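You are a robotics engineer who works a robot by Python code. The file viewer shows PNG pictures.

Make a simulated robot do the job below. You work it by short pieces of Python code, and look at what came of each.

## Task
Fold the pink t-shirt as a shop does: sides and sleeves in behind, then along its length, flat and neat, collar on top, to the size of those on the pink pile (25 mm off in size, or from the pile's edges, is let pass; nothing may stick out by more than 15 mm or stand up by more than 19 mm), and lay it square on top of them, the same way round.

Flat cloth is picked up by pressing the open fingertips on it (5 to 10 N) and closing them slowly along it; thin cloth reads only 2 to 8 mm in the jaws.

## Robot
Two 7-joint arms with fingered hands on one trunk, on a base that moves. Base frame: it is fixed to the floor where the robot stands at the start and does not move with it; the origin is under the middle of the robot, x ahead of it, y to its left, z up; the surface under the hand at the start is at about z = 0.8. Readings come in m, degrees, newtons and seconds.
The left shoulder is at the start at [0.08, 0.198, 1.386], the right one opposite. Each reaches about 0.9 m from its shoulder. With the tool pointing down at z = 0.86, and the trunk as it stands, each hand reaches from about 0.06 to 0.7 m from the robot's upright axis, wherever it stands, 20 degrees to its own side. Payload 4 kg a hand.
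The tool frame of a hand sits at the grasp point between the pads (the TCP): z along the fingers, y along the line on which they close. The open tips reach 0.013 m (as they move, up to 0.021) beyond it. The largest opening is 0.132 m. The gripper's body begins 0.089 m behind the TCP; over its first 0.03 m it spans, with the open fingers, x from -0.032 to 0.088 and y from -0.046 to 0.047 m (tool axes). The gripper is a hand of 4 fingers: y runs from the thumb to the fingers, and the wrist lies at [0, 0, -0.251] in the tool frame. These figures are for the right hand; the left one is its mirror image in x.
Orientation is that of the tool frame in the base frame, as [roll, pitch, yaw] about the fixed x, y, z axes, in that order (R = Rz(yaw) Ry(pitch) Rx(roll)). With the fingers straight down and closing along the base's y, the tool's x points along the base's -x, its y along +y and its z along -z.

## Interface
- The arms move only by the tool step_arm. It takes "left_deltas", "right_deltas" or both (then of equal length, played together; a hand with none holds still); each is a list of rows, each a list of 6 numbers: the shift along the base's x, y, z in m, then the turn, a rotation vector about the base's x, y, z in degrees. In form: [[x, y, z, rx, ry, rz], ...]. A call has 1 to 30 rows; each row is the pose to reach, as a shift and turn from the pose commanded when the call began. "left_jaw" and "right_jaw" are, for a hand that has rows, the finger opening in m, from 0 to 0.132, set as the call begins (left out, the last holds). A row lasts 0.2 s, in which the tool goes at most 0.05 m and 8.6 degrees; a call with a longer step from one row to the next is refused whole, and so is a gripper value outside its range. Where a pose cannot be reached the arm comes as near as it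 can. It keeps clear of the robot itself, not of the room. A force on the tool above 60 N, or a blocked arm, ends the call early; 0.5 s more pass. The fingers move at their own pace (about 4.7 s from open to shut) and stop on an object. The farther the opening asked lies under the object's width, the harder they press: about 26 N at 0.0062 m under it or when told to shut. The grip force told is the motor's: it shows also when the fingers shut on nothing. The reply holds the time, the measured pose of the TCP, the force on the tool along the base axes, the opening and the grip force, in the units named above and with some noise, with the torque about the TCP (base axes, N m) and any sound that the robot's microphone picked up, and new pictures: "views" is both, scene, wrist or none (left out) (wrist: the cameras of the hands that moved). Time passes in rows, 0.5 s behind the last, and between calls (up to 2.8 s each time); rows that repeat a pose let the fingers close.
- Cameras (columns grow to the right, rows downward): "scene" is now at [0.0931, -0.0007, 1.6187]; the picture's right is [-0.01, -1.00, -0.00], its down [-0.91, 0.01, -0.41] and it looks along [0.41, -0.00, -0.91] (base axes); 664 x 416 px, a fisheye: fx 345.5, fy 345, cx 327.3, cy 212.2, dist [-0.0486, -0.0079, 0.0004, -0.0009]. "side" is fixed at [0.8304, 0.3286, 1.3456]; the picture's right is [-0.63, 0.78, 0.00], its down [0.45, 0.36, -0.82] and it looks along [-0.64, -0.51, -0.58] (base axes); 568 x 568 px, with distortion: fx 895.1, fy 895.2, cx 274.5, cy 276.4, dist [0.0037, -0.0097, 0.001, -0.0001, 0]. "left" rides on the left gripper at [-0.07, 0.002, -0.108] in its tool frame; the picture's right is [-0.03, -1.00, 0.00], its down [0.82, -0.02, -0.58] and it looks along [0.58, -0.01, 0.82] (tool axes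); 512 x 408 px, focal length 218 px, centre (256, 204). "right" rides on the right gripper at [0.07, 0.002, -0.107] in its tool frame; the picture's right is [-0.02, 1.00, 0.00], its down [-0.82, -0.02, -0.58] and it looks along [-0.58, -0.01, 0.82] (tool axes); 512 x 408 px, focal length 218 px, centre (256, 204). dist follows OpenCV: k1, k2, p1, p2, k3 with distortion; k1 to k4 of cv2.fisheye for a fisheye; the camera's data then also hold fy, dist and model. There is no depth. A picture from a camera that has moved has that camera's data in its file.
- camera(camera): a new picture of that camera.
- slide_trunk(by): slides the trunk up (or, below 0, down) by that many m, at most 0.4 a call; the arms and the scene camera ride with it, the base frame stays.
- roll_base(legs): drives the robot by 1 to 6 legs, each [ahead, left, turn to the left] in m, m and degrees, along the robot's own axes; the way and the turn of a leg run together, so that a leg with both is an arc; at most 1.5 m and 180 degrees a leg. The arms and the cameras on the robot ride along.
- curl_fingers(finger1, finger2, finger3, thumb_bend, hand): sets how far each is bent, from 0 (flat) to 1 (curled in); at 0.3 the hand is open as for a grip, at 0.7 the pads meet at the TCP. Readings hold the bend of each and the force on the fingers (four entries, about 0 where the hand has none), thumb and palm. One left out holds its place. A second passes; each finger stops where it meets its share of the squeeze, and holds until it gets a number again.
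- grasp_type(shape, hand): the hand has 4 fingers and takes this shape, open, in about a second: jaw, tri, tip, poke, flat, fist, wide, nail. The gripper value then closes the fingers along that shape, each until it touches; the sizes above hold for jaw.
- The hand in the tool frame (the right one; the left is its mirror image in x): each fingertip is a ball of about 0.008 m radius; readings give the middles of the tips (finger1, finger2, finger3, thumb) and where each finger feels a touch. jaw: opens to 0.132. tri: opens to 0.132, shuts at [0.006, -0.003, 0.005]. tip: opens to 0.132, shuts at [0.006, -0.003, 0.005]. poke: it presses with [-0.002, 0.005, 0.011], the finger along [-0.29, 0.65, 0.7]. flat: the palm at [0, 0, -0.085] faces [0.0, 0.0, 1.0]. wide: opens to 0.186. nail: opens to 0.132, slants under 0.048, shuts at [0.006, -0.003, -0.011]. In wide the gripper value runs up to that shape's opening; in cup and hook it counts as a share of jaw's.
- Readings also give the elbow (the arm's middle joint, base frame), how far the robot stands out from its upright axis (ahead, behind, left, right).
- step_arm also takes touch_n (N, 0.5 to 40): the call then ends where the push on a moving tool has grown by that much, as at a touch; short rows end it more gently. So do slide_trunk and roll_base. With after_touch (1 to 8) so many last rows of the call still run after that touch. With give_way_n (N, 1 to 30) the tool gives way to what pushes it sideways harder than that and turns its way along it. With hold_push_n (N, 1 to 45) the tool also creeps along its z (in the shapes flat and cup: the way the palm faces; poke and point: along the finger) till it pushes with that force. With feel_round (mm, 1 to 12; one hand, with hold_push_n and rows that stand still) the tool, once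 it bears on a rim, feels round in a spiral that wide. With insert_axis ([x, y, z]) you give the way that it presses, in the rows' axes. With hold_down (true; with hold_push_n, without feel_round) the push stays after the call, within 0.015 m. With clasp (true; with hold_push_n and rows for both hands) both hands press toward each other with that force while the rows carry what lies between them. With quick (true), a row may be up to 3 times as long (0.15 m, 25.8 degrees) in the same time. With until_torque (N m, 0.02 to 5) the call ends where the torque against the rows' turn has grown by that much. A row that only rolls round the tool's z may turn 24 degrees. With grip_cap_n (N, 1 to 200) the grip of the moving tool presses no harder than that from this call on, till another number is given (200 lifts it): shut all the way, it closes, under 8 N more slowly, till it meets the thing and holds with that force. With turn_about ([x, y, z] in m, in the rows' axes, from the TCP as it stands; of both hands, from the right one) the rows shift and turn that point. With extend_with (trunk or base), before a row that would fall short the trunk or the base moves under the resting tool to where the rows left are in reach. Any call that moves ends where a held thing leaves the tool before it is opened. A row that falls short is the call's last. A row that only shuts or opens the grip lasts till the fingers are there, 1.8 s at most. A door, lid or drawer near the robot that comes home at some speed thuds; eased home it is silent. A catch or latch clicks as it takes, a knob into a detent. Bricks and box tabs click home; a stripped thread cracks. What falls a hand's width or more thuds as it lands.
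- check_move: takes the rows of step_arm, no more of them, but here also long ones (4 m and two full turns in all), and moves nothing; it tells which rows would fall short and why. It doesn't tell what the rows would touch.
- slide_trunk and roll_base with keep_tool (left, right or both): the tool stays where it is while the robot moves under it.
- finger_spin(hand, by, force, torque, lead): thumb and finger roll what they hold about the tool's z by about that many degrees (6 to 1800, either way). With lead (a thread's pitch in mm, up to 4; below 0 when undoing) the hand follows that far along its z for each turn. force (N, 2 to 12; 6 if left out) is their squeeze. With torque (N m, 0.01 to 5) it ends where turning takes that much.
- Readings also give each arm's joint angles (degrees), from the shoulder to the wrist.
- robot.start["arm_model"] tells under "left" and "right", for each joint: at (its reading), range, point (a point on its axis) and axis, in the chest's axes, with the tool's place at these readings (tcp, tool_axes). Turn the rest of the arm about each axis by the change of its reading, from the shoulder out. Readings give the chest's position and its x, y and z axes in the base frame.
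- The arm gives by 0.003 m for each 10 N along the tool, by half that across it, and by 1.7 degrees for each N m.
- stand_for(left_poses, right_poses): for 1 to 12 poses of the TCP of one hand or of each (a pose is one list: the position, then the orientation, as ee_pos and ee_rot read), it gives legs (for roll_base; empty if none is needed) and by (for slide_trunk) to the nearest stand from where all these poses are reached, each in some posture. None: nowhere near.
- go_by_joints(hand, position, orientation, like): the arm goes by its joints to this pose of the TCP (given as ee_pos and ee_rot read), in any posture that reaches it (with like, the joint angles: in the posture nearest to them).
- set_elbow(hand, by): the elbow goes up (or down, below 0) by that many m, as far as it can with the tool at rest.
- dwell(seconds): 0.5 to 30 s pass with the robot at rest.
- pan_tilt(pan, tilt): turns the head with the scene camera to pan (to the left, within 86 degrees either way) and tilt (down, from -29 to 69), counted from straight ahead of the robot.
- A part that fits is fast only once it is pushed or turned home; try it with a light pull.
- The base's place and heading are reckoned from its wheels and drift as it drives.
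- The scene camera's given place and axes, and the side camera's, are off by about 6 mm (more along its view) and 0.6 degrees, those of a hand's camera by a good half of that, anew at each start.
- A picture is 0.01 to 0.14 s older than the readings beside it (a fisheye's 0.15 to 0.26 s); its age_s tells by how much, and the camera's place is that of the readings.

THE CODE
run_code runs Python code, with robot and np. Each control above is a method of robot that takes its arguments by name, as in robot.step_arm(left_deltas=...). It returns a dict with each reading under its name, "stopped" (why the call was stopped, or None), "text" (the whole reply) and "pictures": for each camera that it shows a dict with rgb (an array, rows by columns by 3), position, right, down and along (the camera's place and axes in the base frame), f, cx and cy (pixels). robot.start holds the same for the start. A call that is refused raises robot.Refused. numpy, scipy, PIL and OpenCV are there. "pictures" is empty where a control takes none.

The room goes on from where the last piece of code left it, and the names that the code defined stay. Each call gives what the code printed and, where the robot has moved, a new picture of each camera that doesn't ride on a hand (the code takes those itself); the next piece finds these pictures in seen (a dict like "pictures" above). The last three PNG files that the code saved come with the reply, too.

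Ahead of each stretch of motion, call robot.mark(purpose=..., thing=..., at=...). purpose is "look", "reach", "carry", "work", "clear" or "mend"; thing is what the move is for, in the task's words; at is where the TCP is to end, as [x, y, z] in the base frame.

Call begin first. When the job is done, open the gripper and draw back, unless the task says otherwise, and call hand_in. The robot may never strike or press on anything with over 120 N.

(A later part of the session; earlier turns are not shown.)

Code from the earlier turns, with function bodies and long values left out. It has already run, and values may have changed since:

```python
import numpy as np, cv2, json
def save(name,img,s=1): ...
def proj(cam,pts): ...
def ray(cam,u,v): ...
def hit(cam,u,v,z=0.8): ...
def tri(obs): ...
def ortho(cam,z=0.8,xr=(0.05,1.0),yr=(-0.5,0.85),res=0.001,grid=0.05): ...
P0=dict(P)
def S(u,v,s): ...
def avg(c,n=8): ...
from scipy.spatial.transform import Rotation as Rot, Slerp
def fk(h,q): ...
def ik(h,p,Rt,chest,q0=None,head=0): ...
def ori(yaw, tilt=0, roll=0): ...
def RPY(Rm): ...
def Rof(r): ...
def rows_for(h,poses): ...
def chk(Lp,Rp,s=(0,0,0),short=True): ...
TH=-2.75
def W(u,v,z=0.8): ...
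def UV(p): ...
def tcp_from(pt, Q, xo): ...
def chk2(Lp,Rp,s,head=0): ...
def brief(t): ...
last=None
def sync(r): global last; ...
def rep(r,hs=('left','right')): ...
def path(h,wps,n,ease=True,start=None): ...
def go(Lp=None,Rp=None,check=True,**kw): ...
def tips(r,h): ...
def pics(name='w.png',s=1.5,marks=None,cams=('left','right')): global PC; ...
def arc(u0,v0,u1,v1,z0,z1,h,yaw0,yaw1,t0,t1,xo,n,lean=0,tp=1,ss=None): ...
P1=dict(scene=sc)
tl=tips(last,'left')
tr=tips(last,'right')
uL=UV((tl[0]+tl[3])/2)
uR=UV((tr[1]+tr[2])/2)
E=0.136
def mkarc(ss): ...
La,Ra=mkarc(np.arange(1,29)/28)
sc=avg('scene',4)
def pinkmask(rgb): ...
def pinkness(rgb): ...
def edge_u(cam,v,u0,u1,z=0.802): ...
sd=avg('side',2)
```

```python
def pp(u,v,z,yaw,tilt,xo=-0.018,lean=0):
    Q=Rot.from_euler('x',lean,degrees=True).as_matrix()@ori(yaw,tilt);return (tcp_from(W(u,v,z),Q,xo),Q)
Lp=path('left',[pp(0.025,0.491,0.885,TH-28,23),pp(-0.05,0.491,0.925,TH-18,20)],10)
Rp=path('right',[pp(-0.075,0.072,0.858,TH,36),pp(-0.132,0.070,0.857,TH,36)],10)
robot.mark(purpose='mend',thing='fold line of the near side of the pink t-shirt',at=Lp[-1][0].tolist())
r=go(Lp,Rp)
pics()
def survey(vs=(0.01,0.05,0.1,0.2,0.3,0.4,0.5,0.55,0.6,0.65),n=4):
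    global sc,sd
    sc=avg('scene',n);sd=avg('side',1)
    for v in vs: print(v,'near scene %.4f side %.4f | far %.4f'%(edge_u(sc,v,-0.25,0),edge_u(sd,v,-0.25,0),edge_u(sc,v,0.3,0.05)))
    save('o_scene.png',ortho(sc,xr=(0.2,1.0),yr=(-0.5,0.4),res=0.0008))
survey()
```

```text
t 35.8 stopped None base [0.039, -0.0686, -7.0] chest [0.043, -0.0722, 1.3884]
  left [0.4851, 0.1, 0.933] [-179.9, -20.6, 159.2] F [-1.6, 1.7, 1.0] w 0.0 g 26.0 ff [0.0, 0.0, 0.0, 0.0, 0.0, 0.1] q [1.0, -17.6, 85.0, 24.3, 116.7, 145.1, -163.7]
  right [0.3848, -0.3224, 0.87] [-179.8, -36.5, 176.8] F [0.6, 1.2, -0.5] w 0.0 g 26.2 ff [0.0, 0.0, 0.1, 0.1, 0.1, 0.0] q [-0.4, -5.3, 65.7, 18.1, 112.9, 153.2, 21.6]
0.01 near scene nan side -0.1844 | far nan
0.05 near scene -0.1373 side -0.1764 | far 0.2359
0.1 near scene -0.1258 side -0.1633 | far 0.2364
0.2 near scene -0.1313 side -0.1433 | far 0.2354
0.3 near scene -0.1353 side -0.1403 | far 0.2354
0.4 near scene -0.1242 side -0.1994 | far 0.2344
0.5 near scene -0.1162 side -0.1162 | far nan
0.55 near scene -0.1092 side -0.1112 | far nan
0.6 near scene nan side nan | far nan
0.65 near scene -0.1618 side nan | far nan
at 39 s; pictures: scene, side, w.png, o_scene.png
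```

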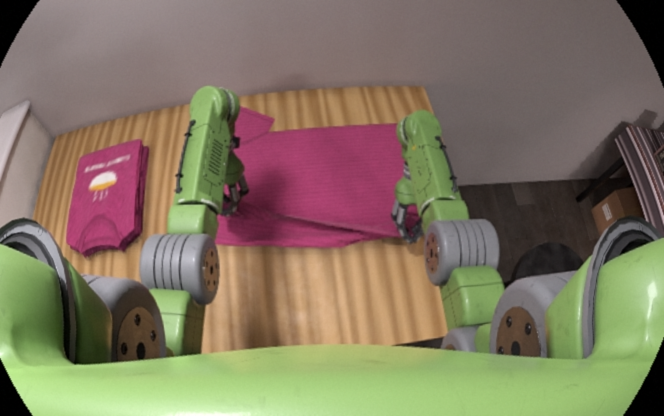

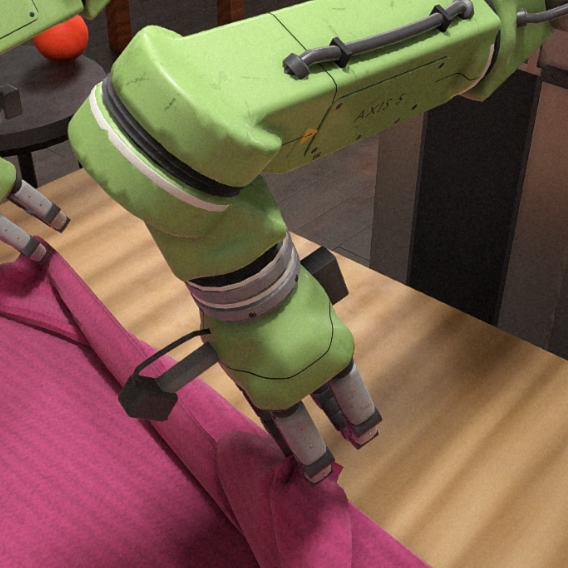

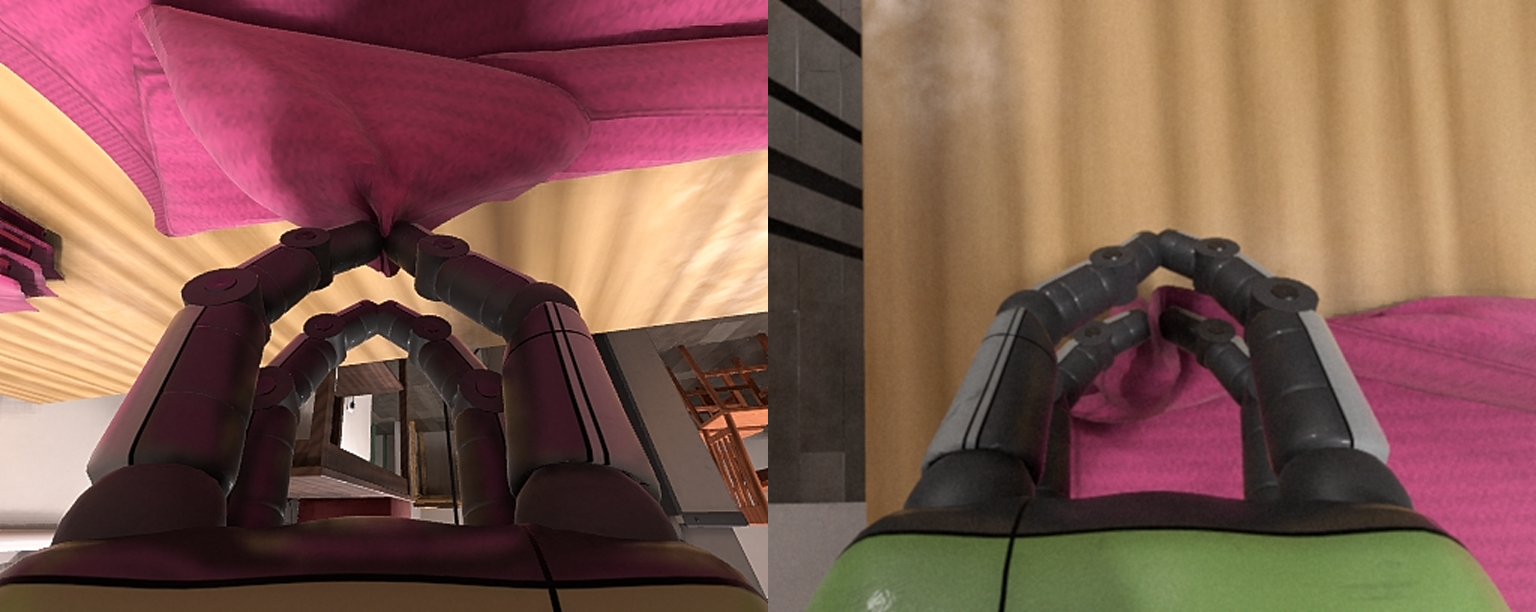

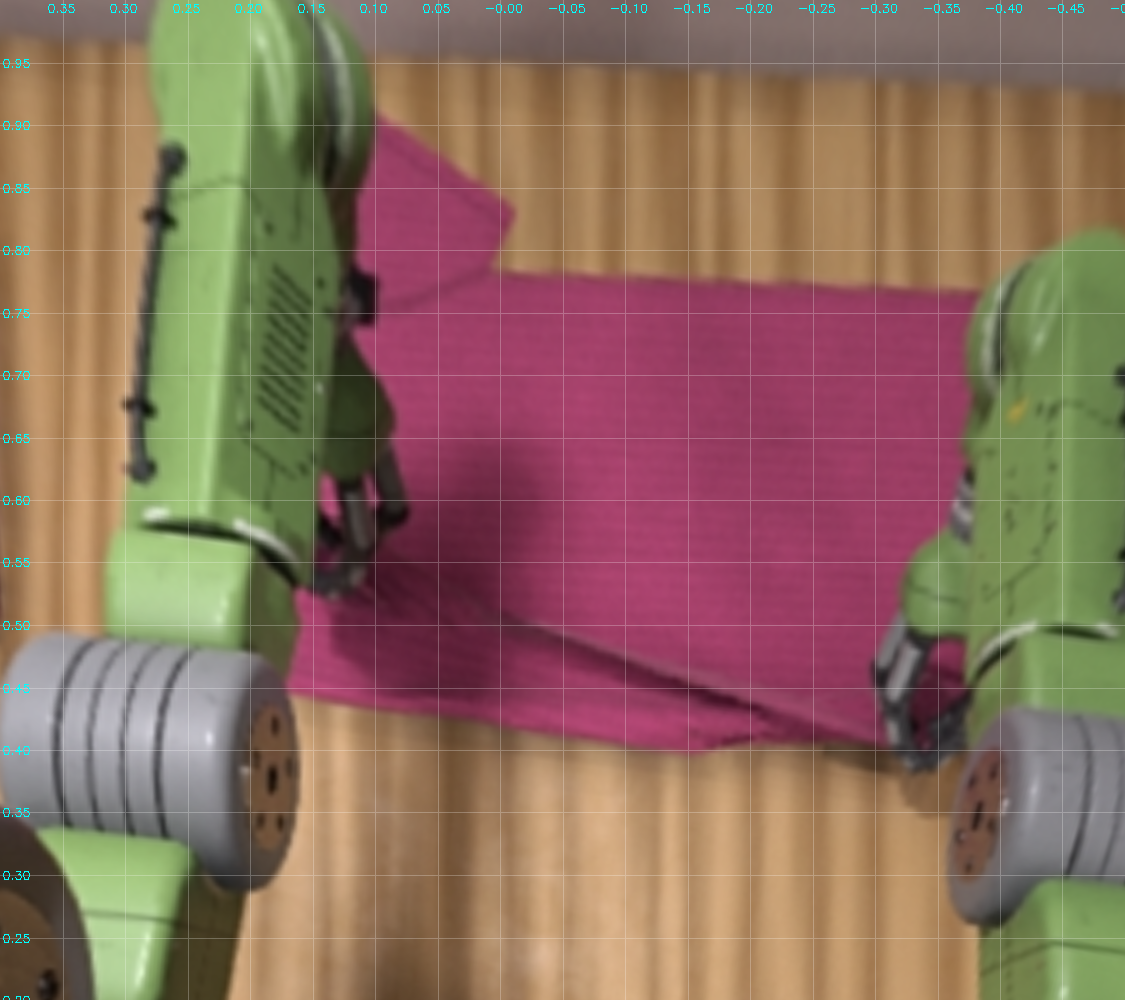

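```python
Lp=path('left',[pp(-0.115,0.491,0.955,TH-5,14,lean=3),pp(-0.195,0.491,0.935,TH+6,10,lean=4)],9)
Rp=path('right',[pp(-0.160,0.070,0.846,TH,33)],9)
robot.mark(purpose='mend',thing='fold line of the near side of the pink t-shirt',at=Lp[-1][0].tolist())
r=go(Lp,Rp)
pics()
survey()
save('o_l.png',ortho(PC['left'],xr=(0.2,0.7),yr=(-0.2,0.4),res=0.0008))
```

```text
t 42.3 stopped None base [0.039, -0.0686, -7.0] chest [0.0415, -0.072, 1.3826]
  left [0.3367, 0.0993, 0.94] [175.8, -10.3, -176.1] F [-1.8, 0.9, -0.1] w 0.0 g 25.8 ff [0.0, 0.0, 0.2, 0.1, 0.0, 0.1] q [-0.2, -64.5, 81.9, 84.2, 117.9, 147.4, -139.6]
  right [0.3559, -0.3212, 0.8577] [-179.5, -33.6, 176.9] F [1.6, 1.0, -0.4] w 0.0 g 26.4 ff [0.0, 0.0, 0.0, 0.0, 0.1, 0.0] q [-0.2, -17.7, 74.2, 22.7, 117.0, 148.0, 25.6]
0.01 near scene nan side -0.1929 | far nan
0.05 near scene -0.1668 side -0.2064 | far 0.2359
0.1 near scene -0.1708 side -0.2079 | far 0.2364
0.2 near scene -0.1663 side -0.2124 | far 0.2359
0.3 near scene -0.1588 side -0.2144 | far 0.2349
0.4 near scene -0.1463 side nan | far 0.2349
0.5 near scene -0.0736 side nan | far nan
0.55 near scene -0.1789 side -0.1989 | far nan
0.6 near scene nan side nan | far 0.2689
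0.65 near scene nan side nan | far 0.1813
at 45 s; pictures: scene, side, w.png, o_scene.png, o_l.png
```

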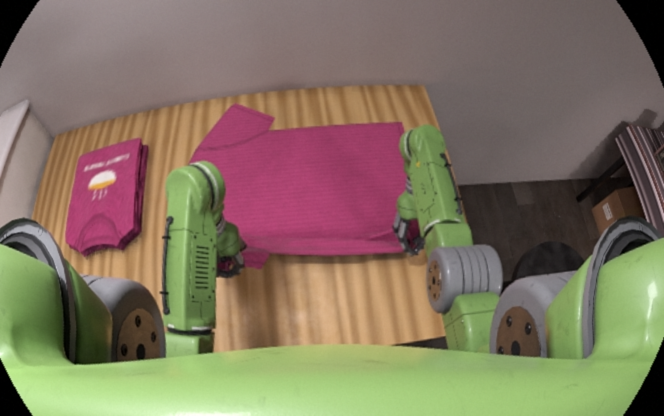

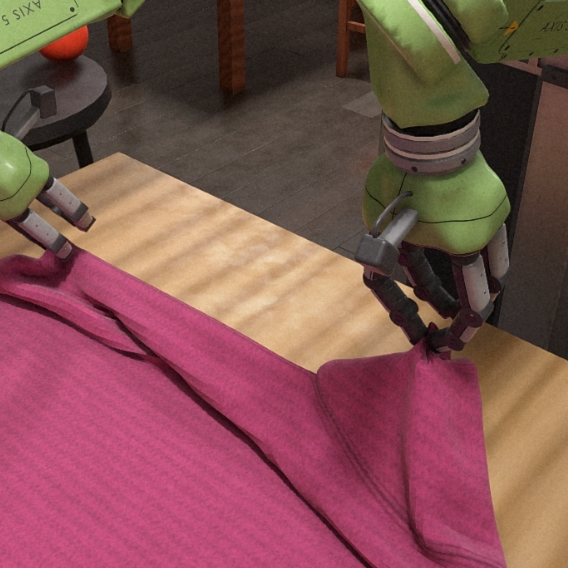

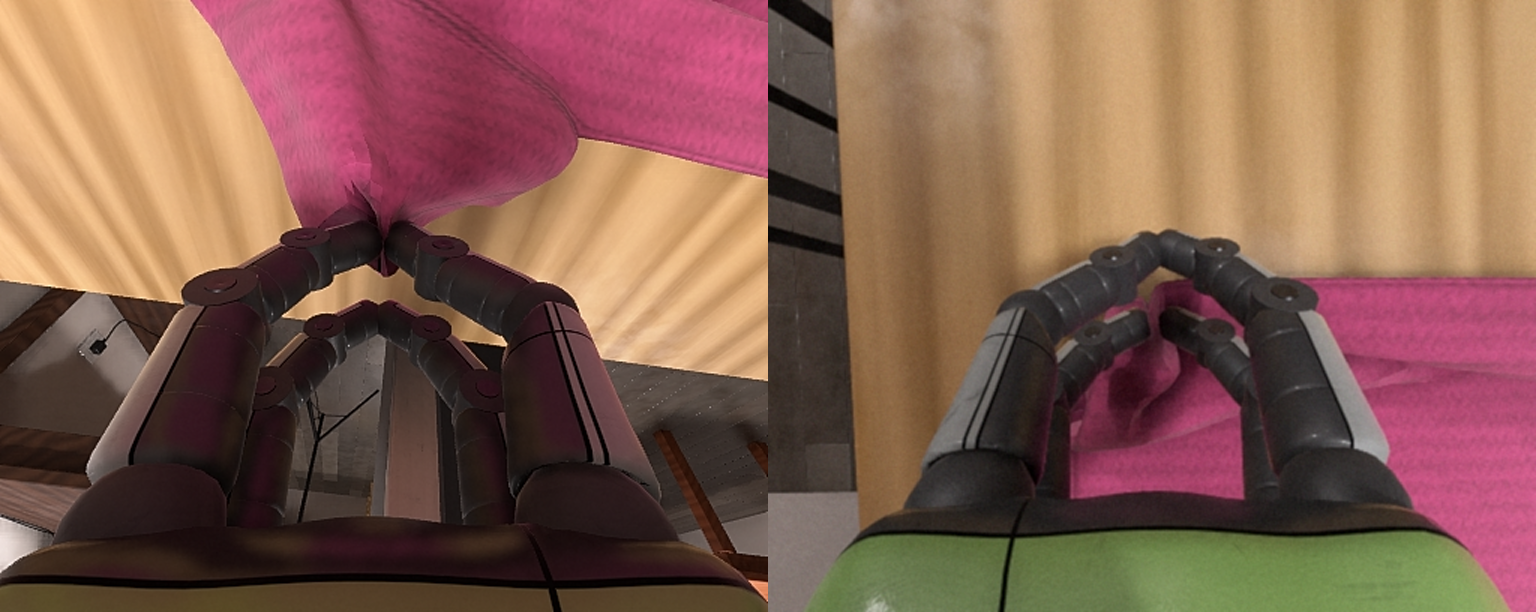

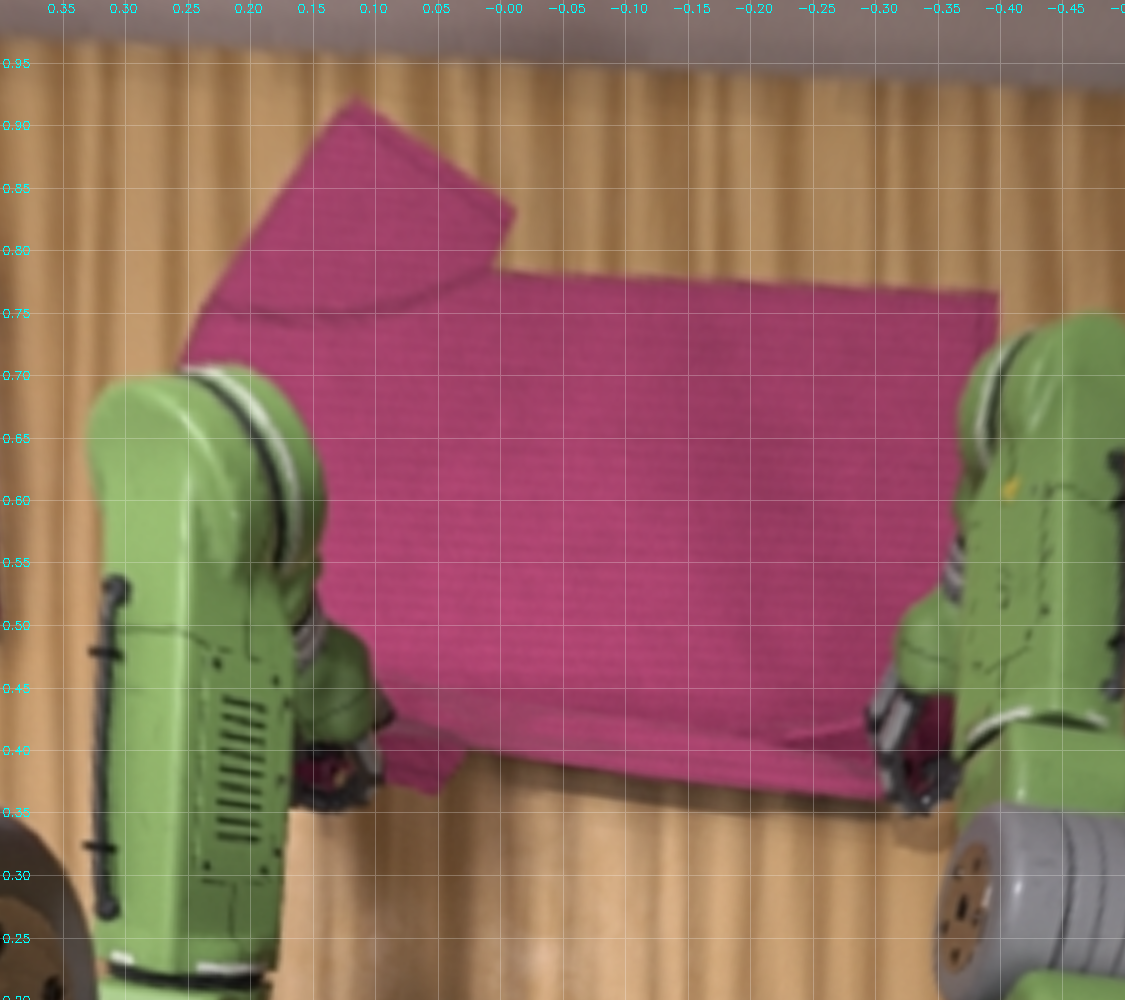

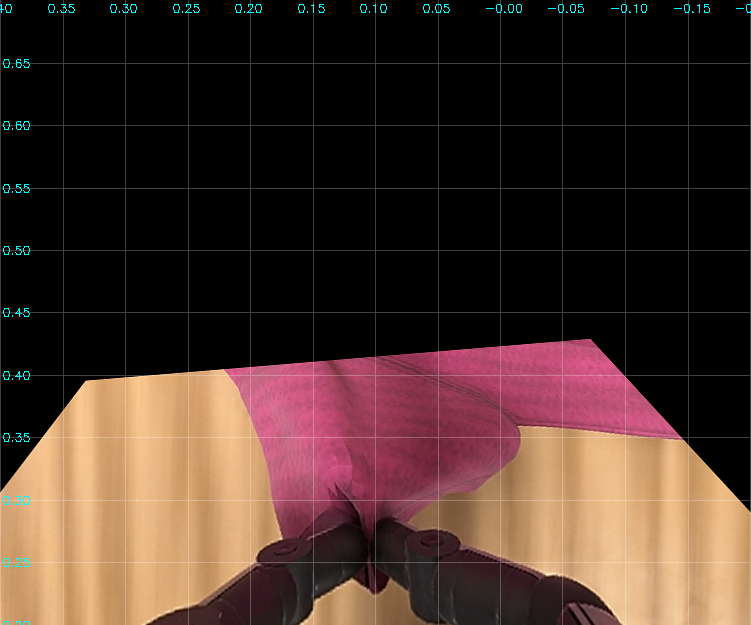

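```python
Lp=path('left',[pp(-0.255,0.491,0.935,TH+16,6,lean=3),pp(-0.312,0.491,0.905,TH+24,3,lean=3)],9)
Rp=path('right',[pp(-0.226,0.072,0.832,TH,14)],9)
robot.mark(purpose='mend',thing='fold line of the near side of the pink t-shirt',at=Lp[-1][0].tolist())
r=go(Lp,Rp)
pics()
survey()
```

```text
t 48.9 stopped None base [0.039, -0.0686, -7.0] chest [0.0401, -0.0717, 1.3826]
  left [0.2203, 0.0998, 0.9066] [177.1, -2.2, -158.8] F [-0.4, 0.0, -0.4] w 0.0 g 26.2 ff [0.0, 0.0, 0.0, 0.0, 0.1, 0.0] q [-7.2, -67.3, 35.0, 129.2, 135.0, 125.1, -98.6]
  right [0.2871, -0.3156, 0.8389] [-179.8, -14.5, 177.0] F [0.6, -0.4, -0.6] w 0.0 g 25.9 ff [0.2, 0.0, 0.0, 0.0, 0.1, 0.1] q [1.9, -53.6, 73.5, 66.5, 134.0, 125.7, 39.6]
0.01 near scene -0.0035 side -0.2445 | far 0.1031
0.05 near scene -0.2445 side nan | far 0.2359
0.1 near scene -0.2385 side nan | far 0.2364
0.2 near scene -0.2425 side nan | far 0.2359
0.3 near scene -0.2435 side nan | far 0.2349
0.4 near scene -0.2420 side nan | far 0.2349
0.5 near scene -0.2410 side nan | far nan
0.55 near scene -0.1919 side nan | far nan
0.6 near scene -0.1523 side -0.2295 | far 0.2689
0.65 near scene -0.1668 side nan | far 0.1798
at 52 s; pictures: scene, side, w.png, o_scene.png
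```

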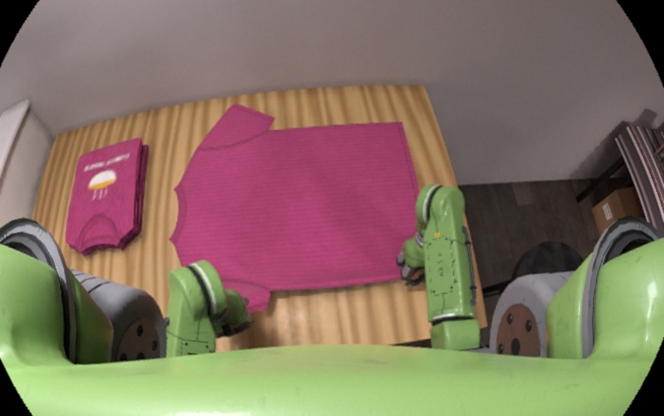

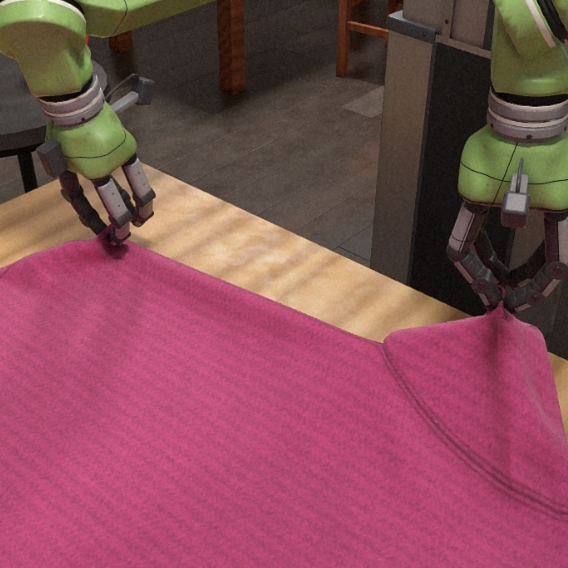

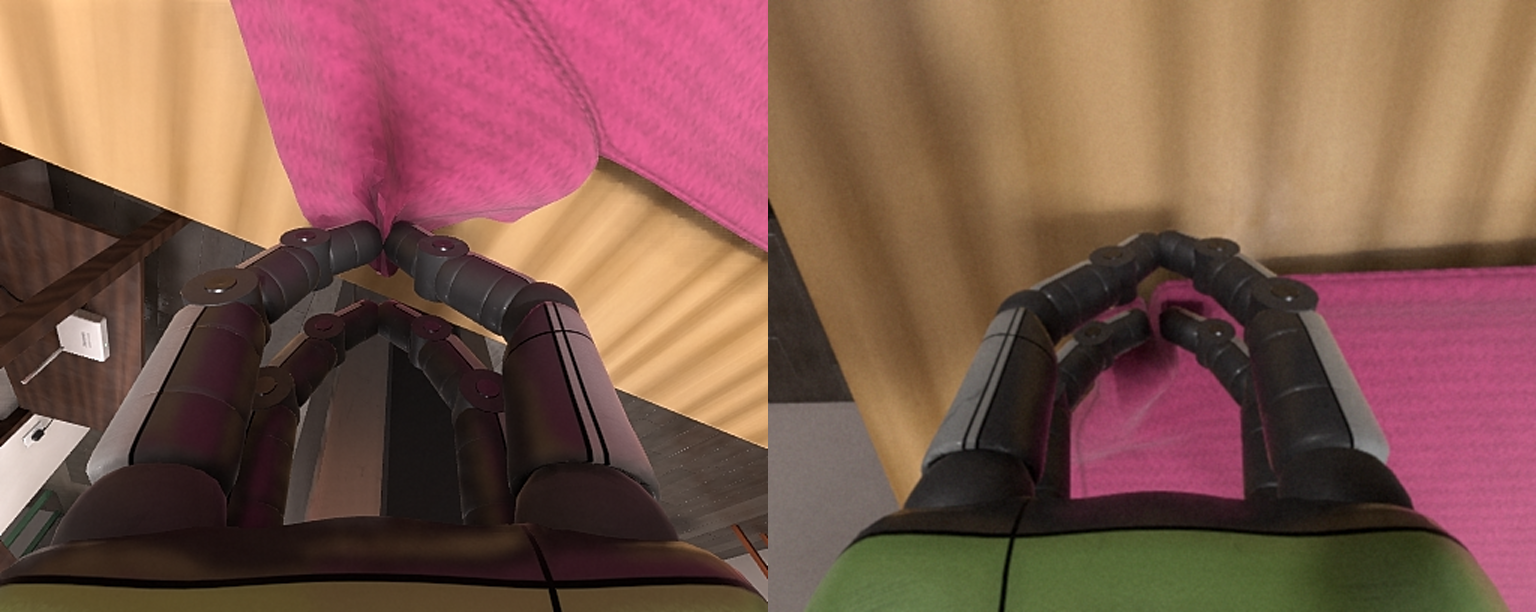

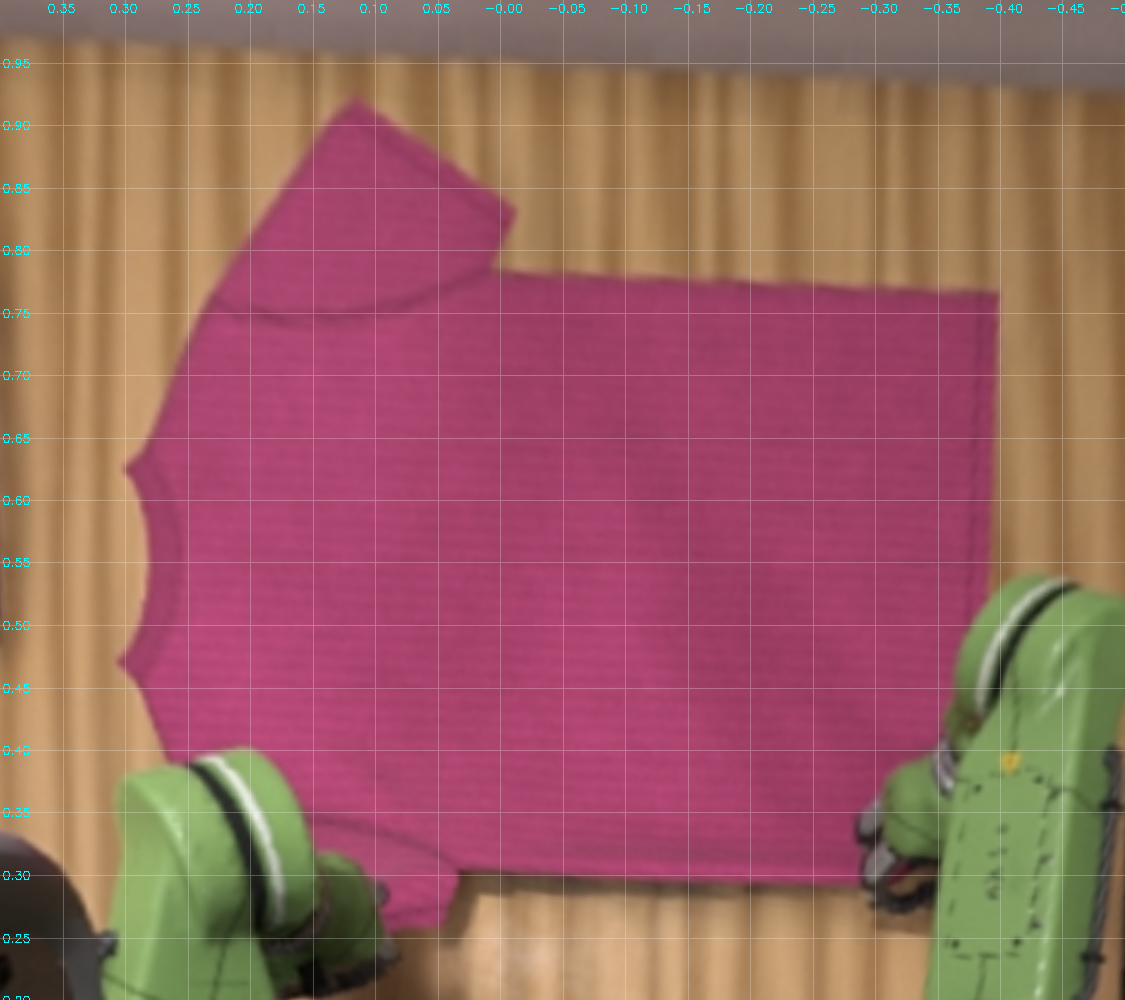

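```python
Lp=path('left',[pp(-0.235,0.491,0.94,TH+12,7,lean=4),pp(-0.135,0.491,0.952,TH-4,15,lean=4),pp(-0.055,0.491,0.915,TH-21,26,lean=2),pp(-0.010,0.491,0.848,TH-33,33)],20)
Rp=path('right',[pp(-0.185,0.070,0.85,TH,24),pp(-0.138,0.067,0.854,TH,35),pp(-0.100,0.065,0.840,TH,45)],20)
robot.mark(purpose='work',thing='fold the near side and sleeve of the pink t-shirt in',at=Lp[-1][0].tolist())
r=go(Lp,Rp)
pics()
survey()
save('o_l.png',ortho(PC['left'],xr=(0.2,0.7),yr=(-0.2,0.4),res=0.0008))
```

```text
t 57.7 stopped None base [0.039, -0.0686, -7.0] chest [0.0443, -0.0724, 1.3787]
  left [0.5297, 0.0997, 0.8579] [179.9, -33.6, 144.4] F [-1.0, 0.6, 0.0] w 0.0 g 26.0 ff [0.0, 0.0, 0.0, 0.0, 0.0, 0.0] q [-3.8, 17.3, 46.4, 12.7, 114.9, 135.9, -166.1]
  right [0.4202, -0.3291, 0.8532] [-179.6, -45.5, 176.8] F [-0.1, 0.9, -0.7] w 0.0 g 26.1 ff [0.0, 0.0, 0.0, 0.1, 0.0, 0.0] q [-0.4, 24.7, 37.3, 6.0, 115.7, 149.1, 25.2]
0.01 near scene -0.1237 side nan | far nan
0.05 near scene -0.1273 side nan | far 0.2329
0.1 near scene -0.1313 side nan | far 0.2364
0.2 near scene -0.1438 side -0.1598 | far 0.2354
0.3 near scene -0.1508 side -0.1583 | far 0.2354
0.4 near scene -0.1468 side -0.1518 | far 0.2344
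0.5 near scene -0.1428 side -0.1463 | far nan
0.55 near scene nan side -0.1433 | far 0.0791
0.6 near scene nan side nan | far 0.2684
0.65 near scene nan side nan | far 0.1788
at 61 s; pictures: scene, side, w.png, o_scene.png, o_l.png
```

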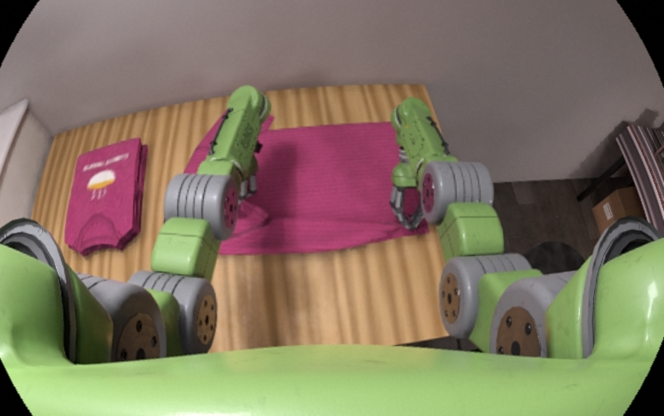

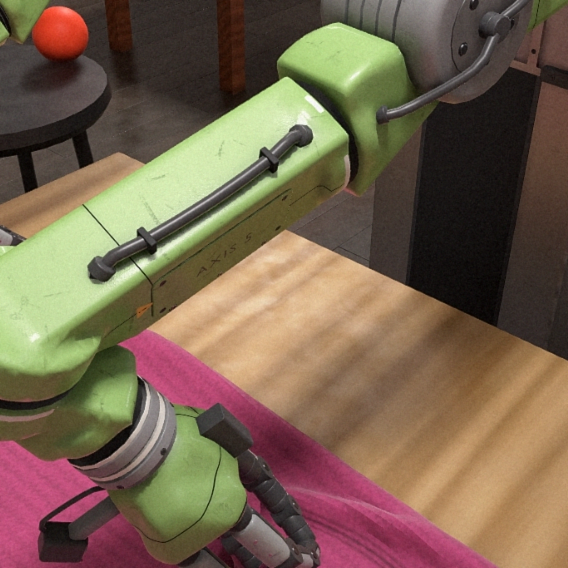

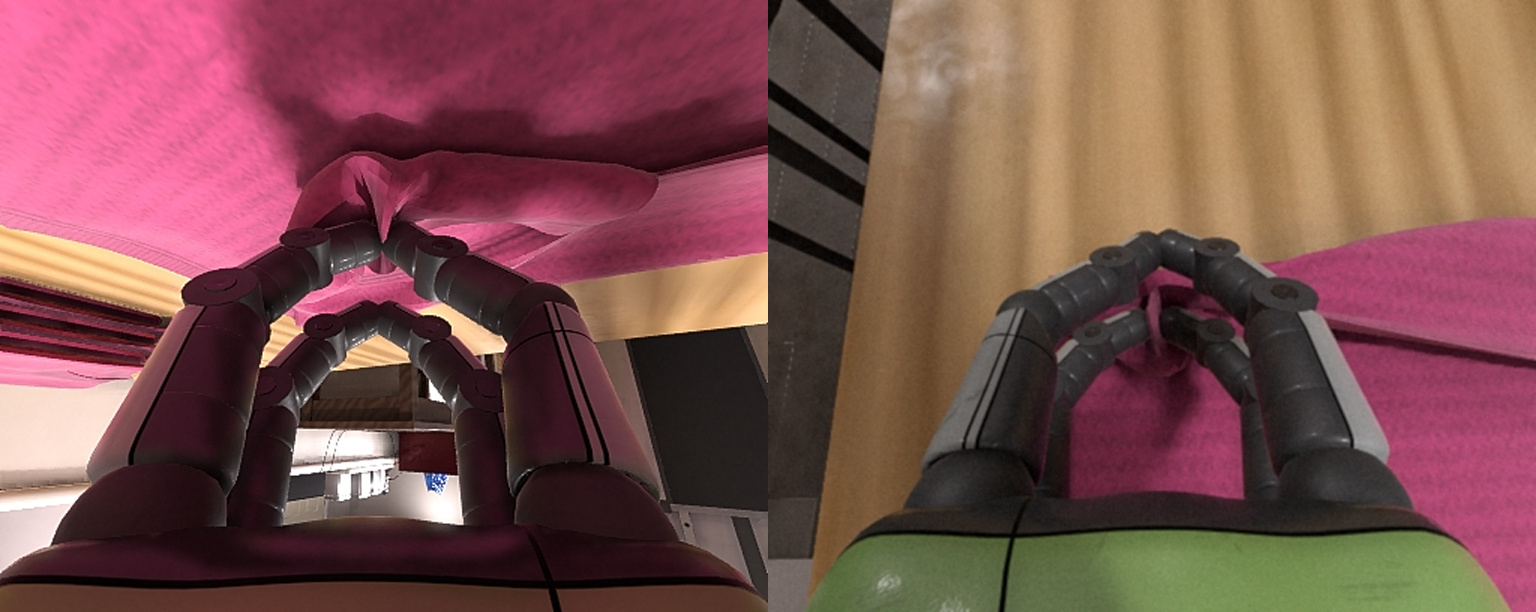

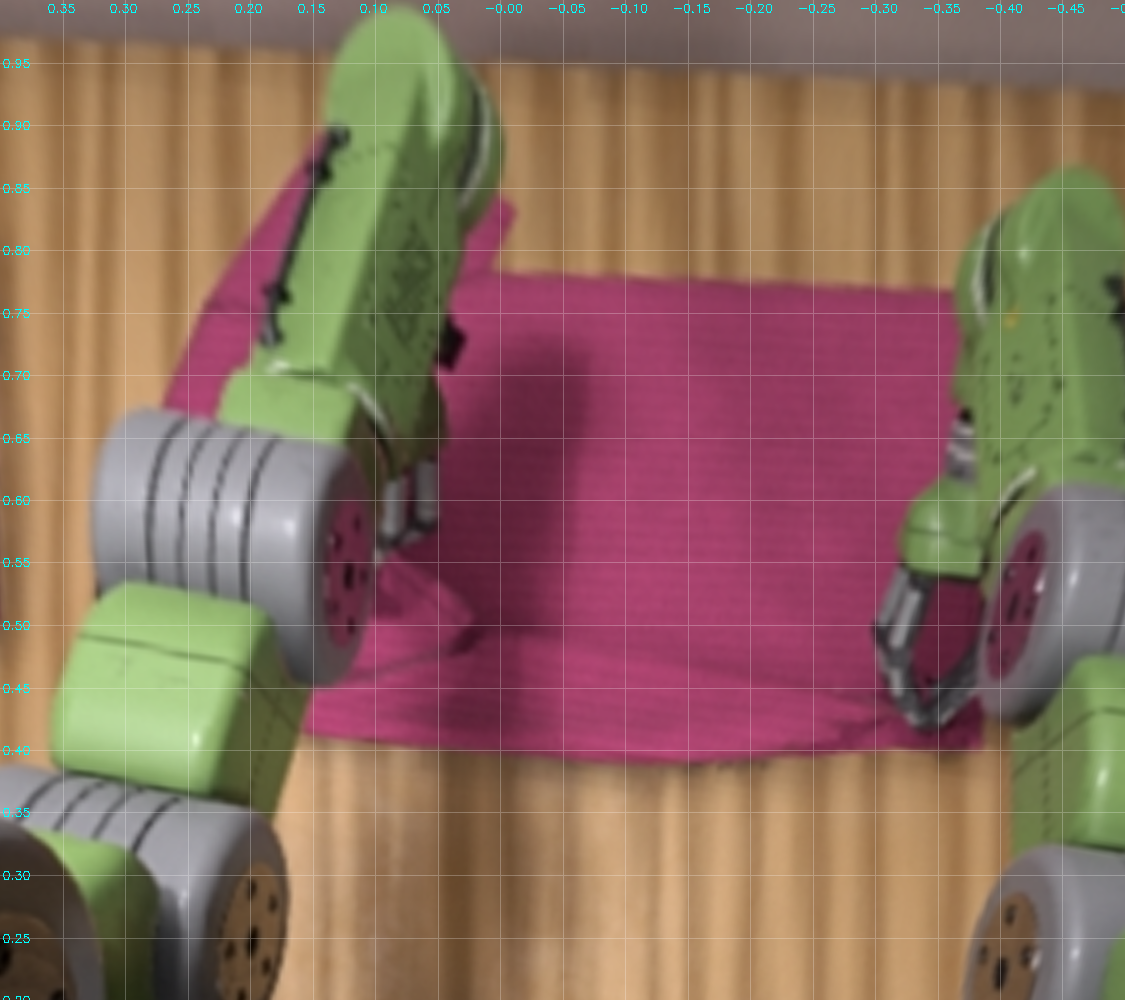

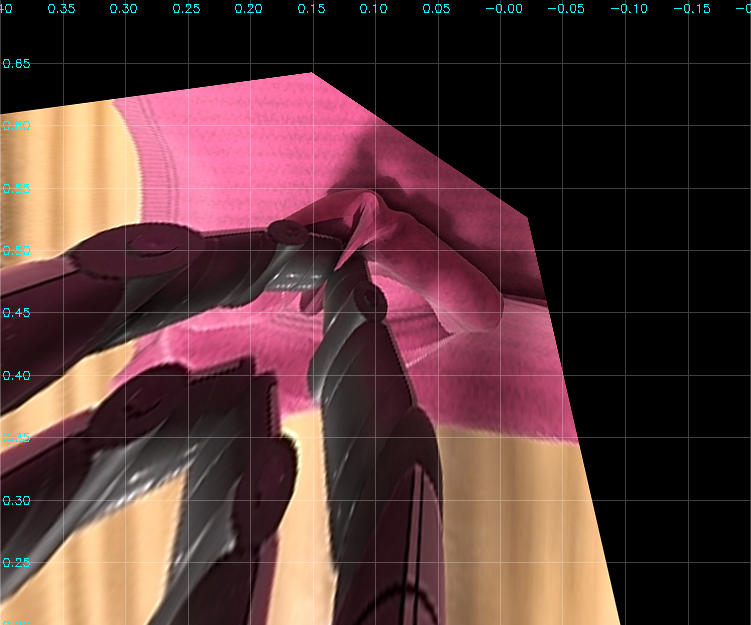

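```python
Lp=path('left',[pp(-0.002,0.487,0.848,TH-33,33)],8)
Rp=path('right',[pp(-0.092,0.056,0.840,TH,43)],8)
robot.mark(purpose='clear',thing='near side of the pink t-shirt',at=Lp[-1][0].tolist())
r=go(Lp,Rp,left_jaw=0.046,right_jaw=0.046)
pics()
survey()
```

```text
t 63.7 stopped None base [0.039, -0.0686, -7.0] chest [0.0444, -0.0726, 1.3787]
  left [0.5375, 0.0951, 0.859] [179.8, -33.5, 144.4] F [-1.7, 1.4, 0.4] w 0.0457 g 0.0 ff [0.1, 0.0, 0.0, 0.0, 0.0, 0.0] q [-4.1, 20.4, 43.2, 12.4, 115.5, 135.3, -165.2]
  right [0.427, -0.3389, 0.8527] [-179.5, -43.5, 176.6] F [0.0, 1.4, -1.4] w 0.047 g 0.0 ff [0.1, 0.0, 0.0, 0.1, 0.0, 0.1] q [0.7, 24.0, 37.8, 7.8, 116.0, 148.0, 25.2]
0.01 near scene -0.1232 side nan | far nan
0.05 near scene -0.1273 side nan | far 0.2369
0.1 near scene -0.1333 side nan | far 0.2364
0.2 near scene -0.1418 side -0.1583 | far 0.2354
0.3 near scene -0.1503 side -0.1573 | far 0.2354
0.4 near scene -0.1473 side -0.1523 | far 0.2344
0.5 near scene -0.1433 side -0.1473 | far 0.0510
0.55 near scene -0.1373 side -0.1443 | far 0.0926
0.6 near scene nan side nan | far 0.2689
0.65 near scene -0.2470 side nan | far 0.1793
at 64 s; pictures: scene, side, w.png, o_scene.png
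```

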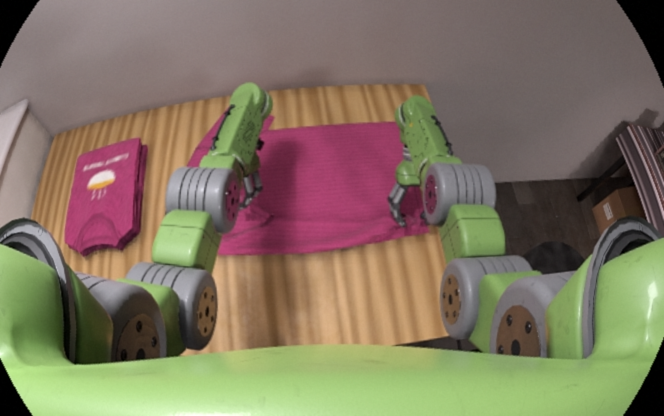

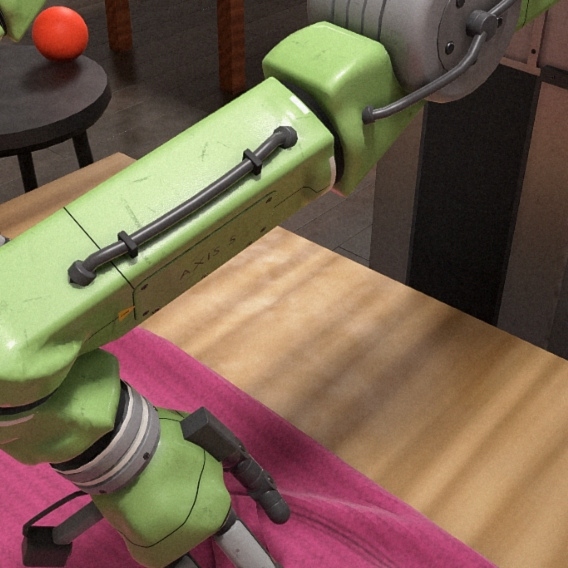

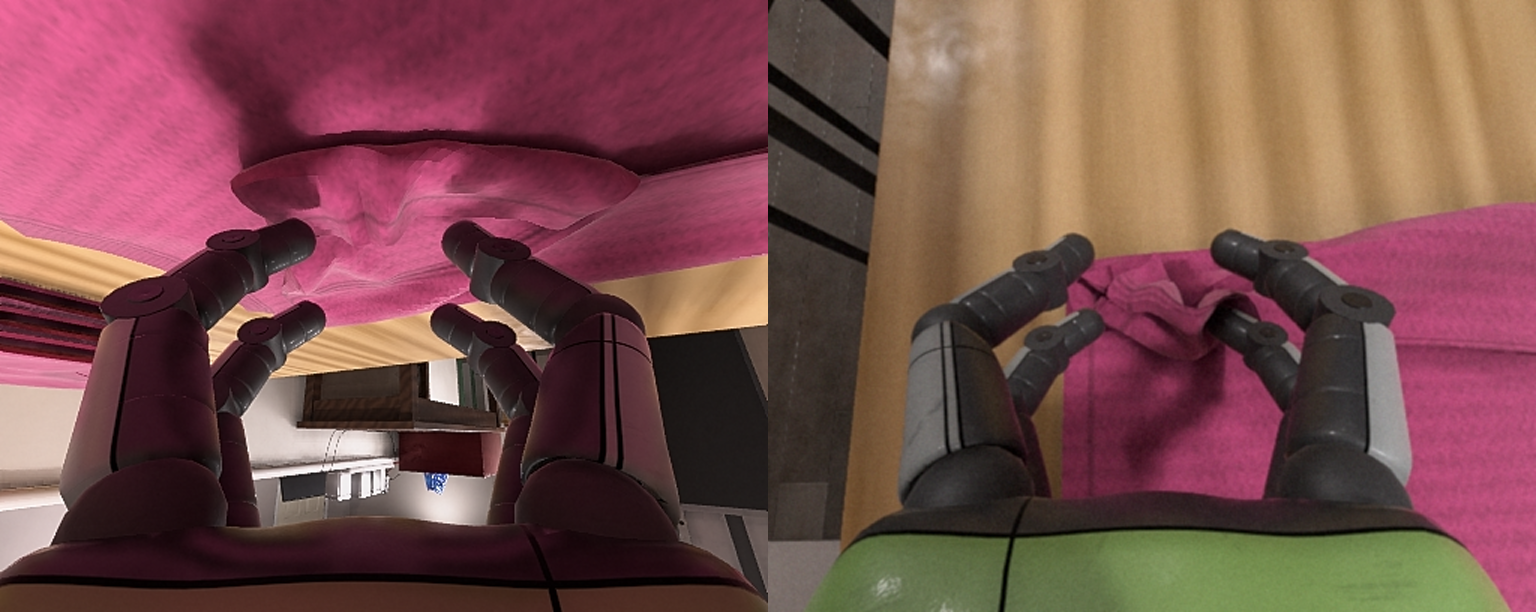

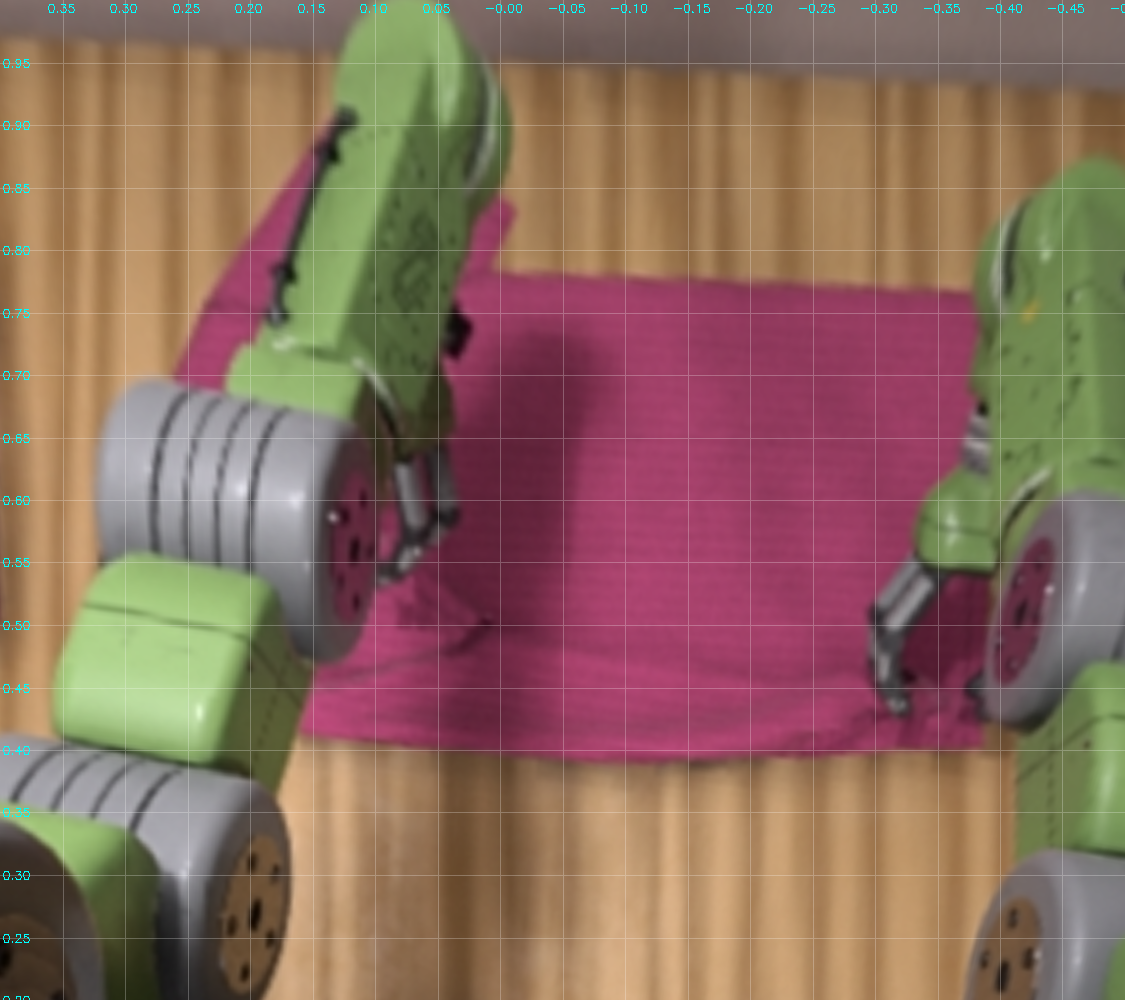

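```python
L=avg('left',3);R=avg('right',6)
def enh(im,g=0.7):
    return (255*(im/255.)**g).astype(np.uint8)
save('z.png',enh(cv2.resize(L['rgb'][70:240,110:480],None,fx=4,fy=4,interpolation=cv2.INTER_CUBIC)))
save('z2.png',enh(cv2.resize(R['rgb'][120:290,160:440],None,fx=5,fy=5,interpolation=cv2.INTER_CUBIC)))
save('z3.png',enh(cv2.resize(sc['rgb'][180:270,200:450],None,fx=6,fy=6,interpolation=cv2.INTER_CUBIC)))
print(tips(last,'left'),tips(last,'right'))
print([UV(p) for p in tips(last,'left')],[UV(p) for p in tips(last,'right')])
```

```text
[[0.5659 0.1132 0.845 ]
 [0.5421 0.1311 0.8649]
 [0.5045 0.0791 0.8646]
 [0.53   0.0621 0.8444]] [[ 0.411  -0.3072  0.8617]
 [ 0.4379 -0.3074  0.8369]
 [ 0.4351 -0.3707  0.8362]
 [ 0.4095 -0.3691  0.8616]]
[array([0.0153, 0.5125]), array([-0.0093,  0.5292]), array([-0.0444,  0.4756]), array([-0.0181,  0.4598])] [array([-0.1192,  0.0851]), array([-0.0924,  0.0862]), array([-0.0921,  0.0229]), array([-0.1177,  0.0233])]
at 64 s; pictures: z.png, z2.png, z3.png
```

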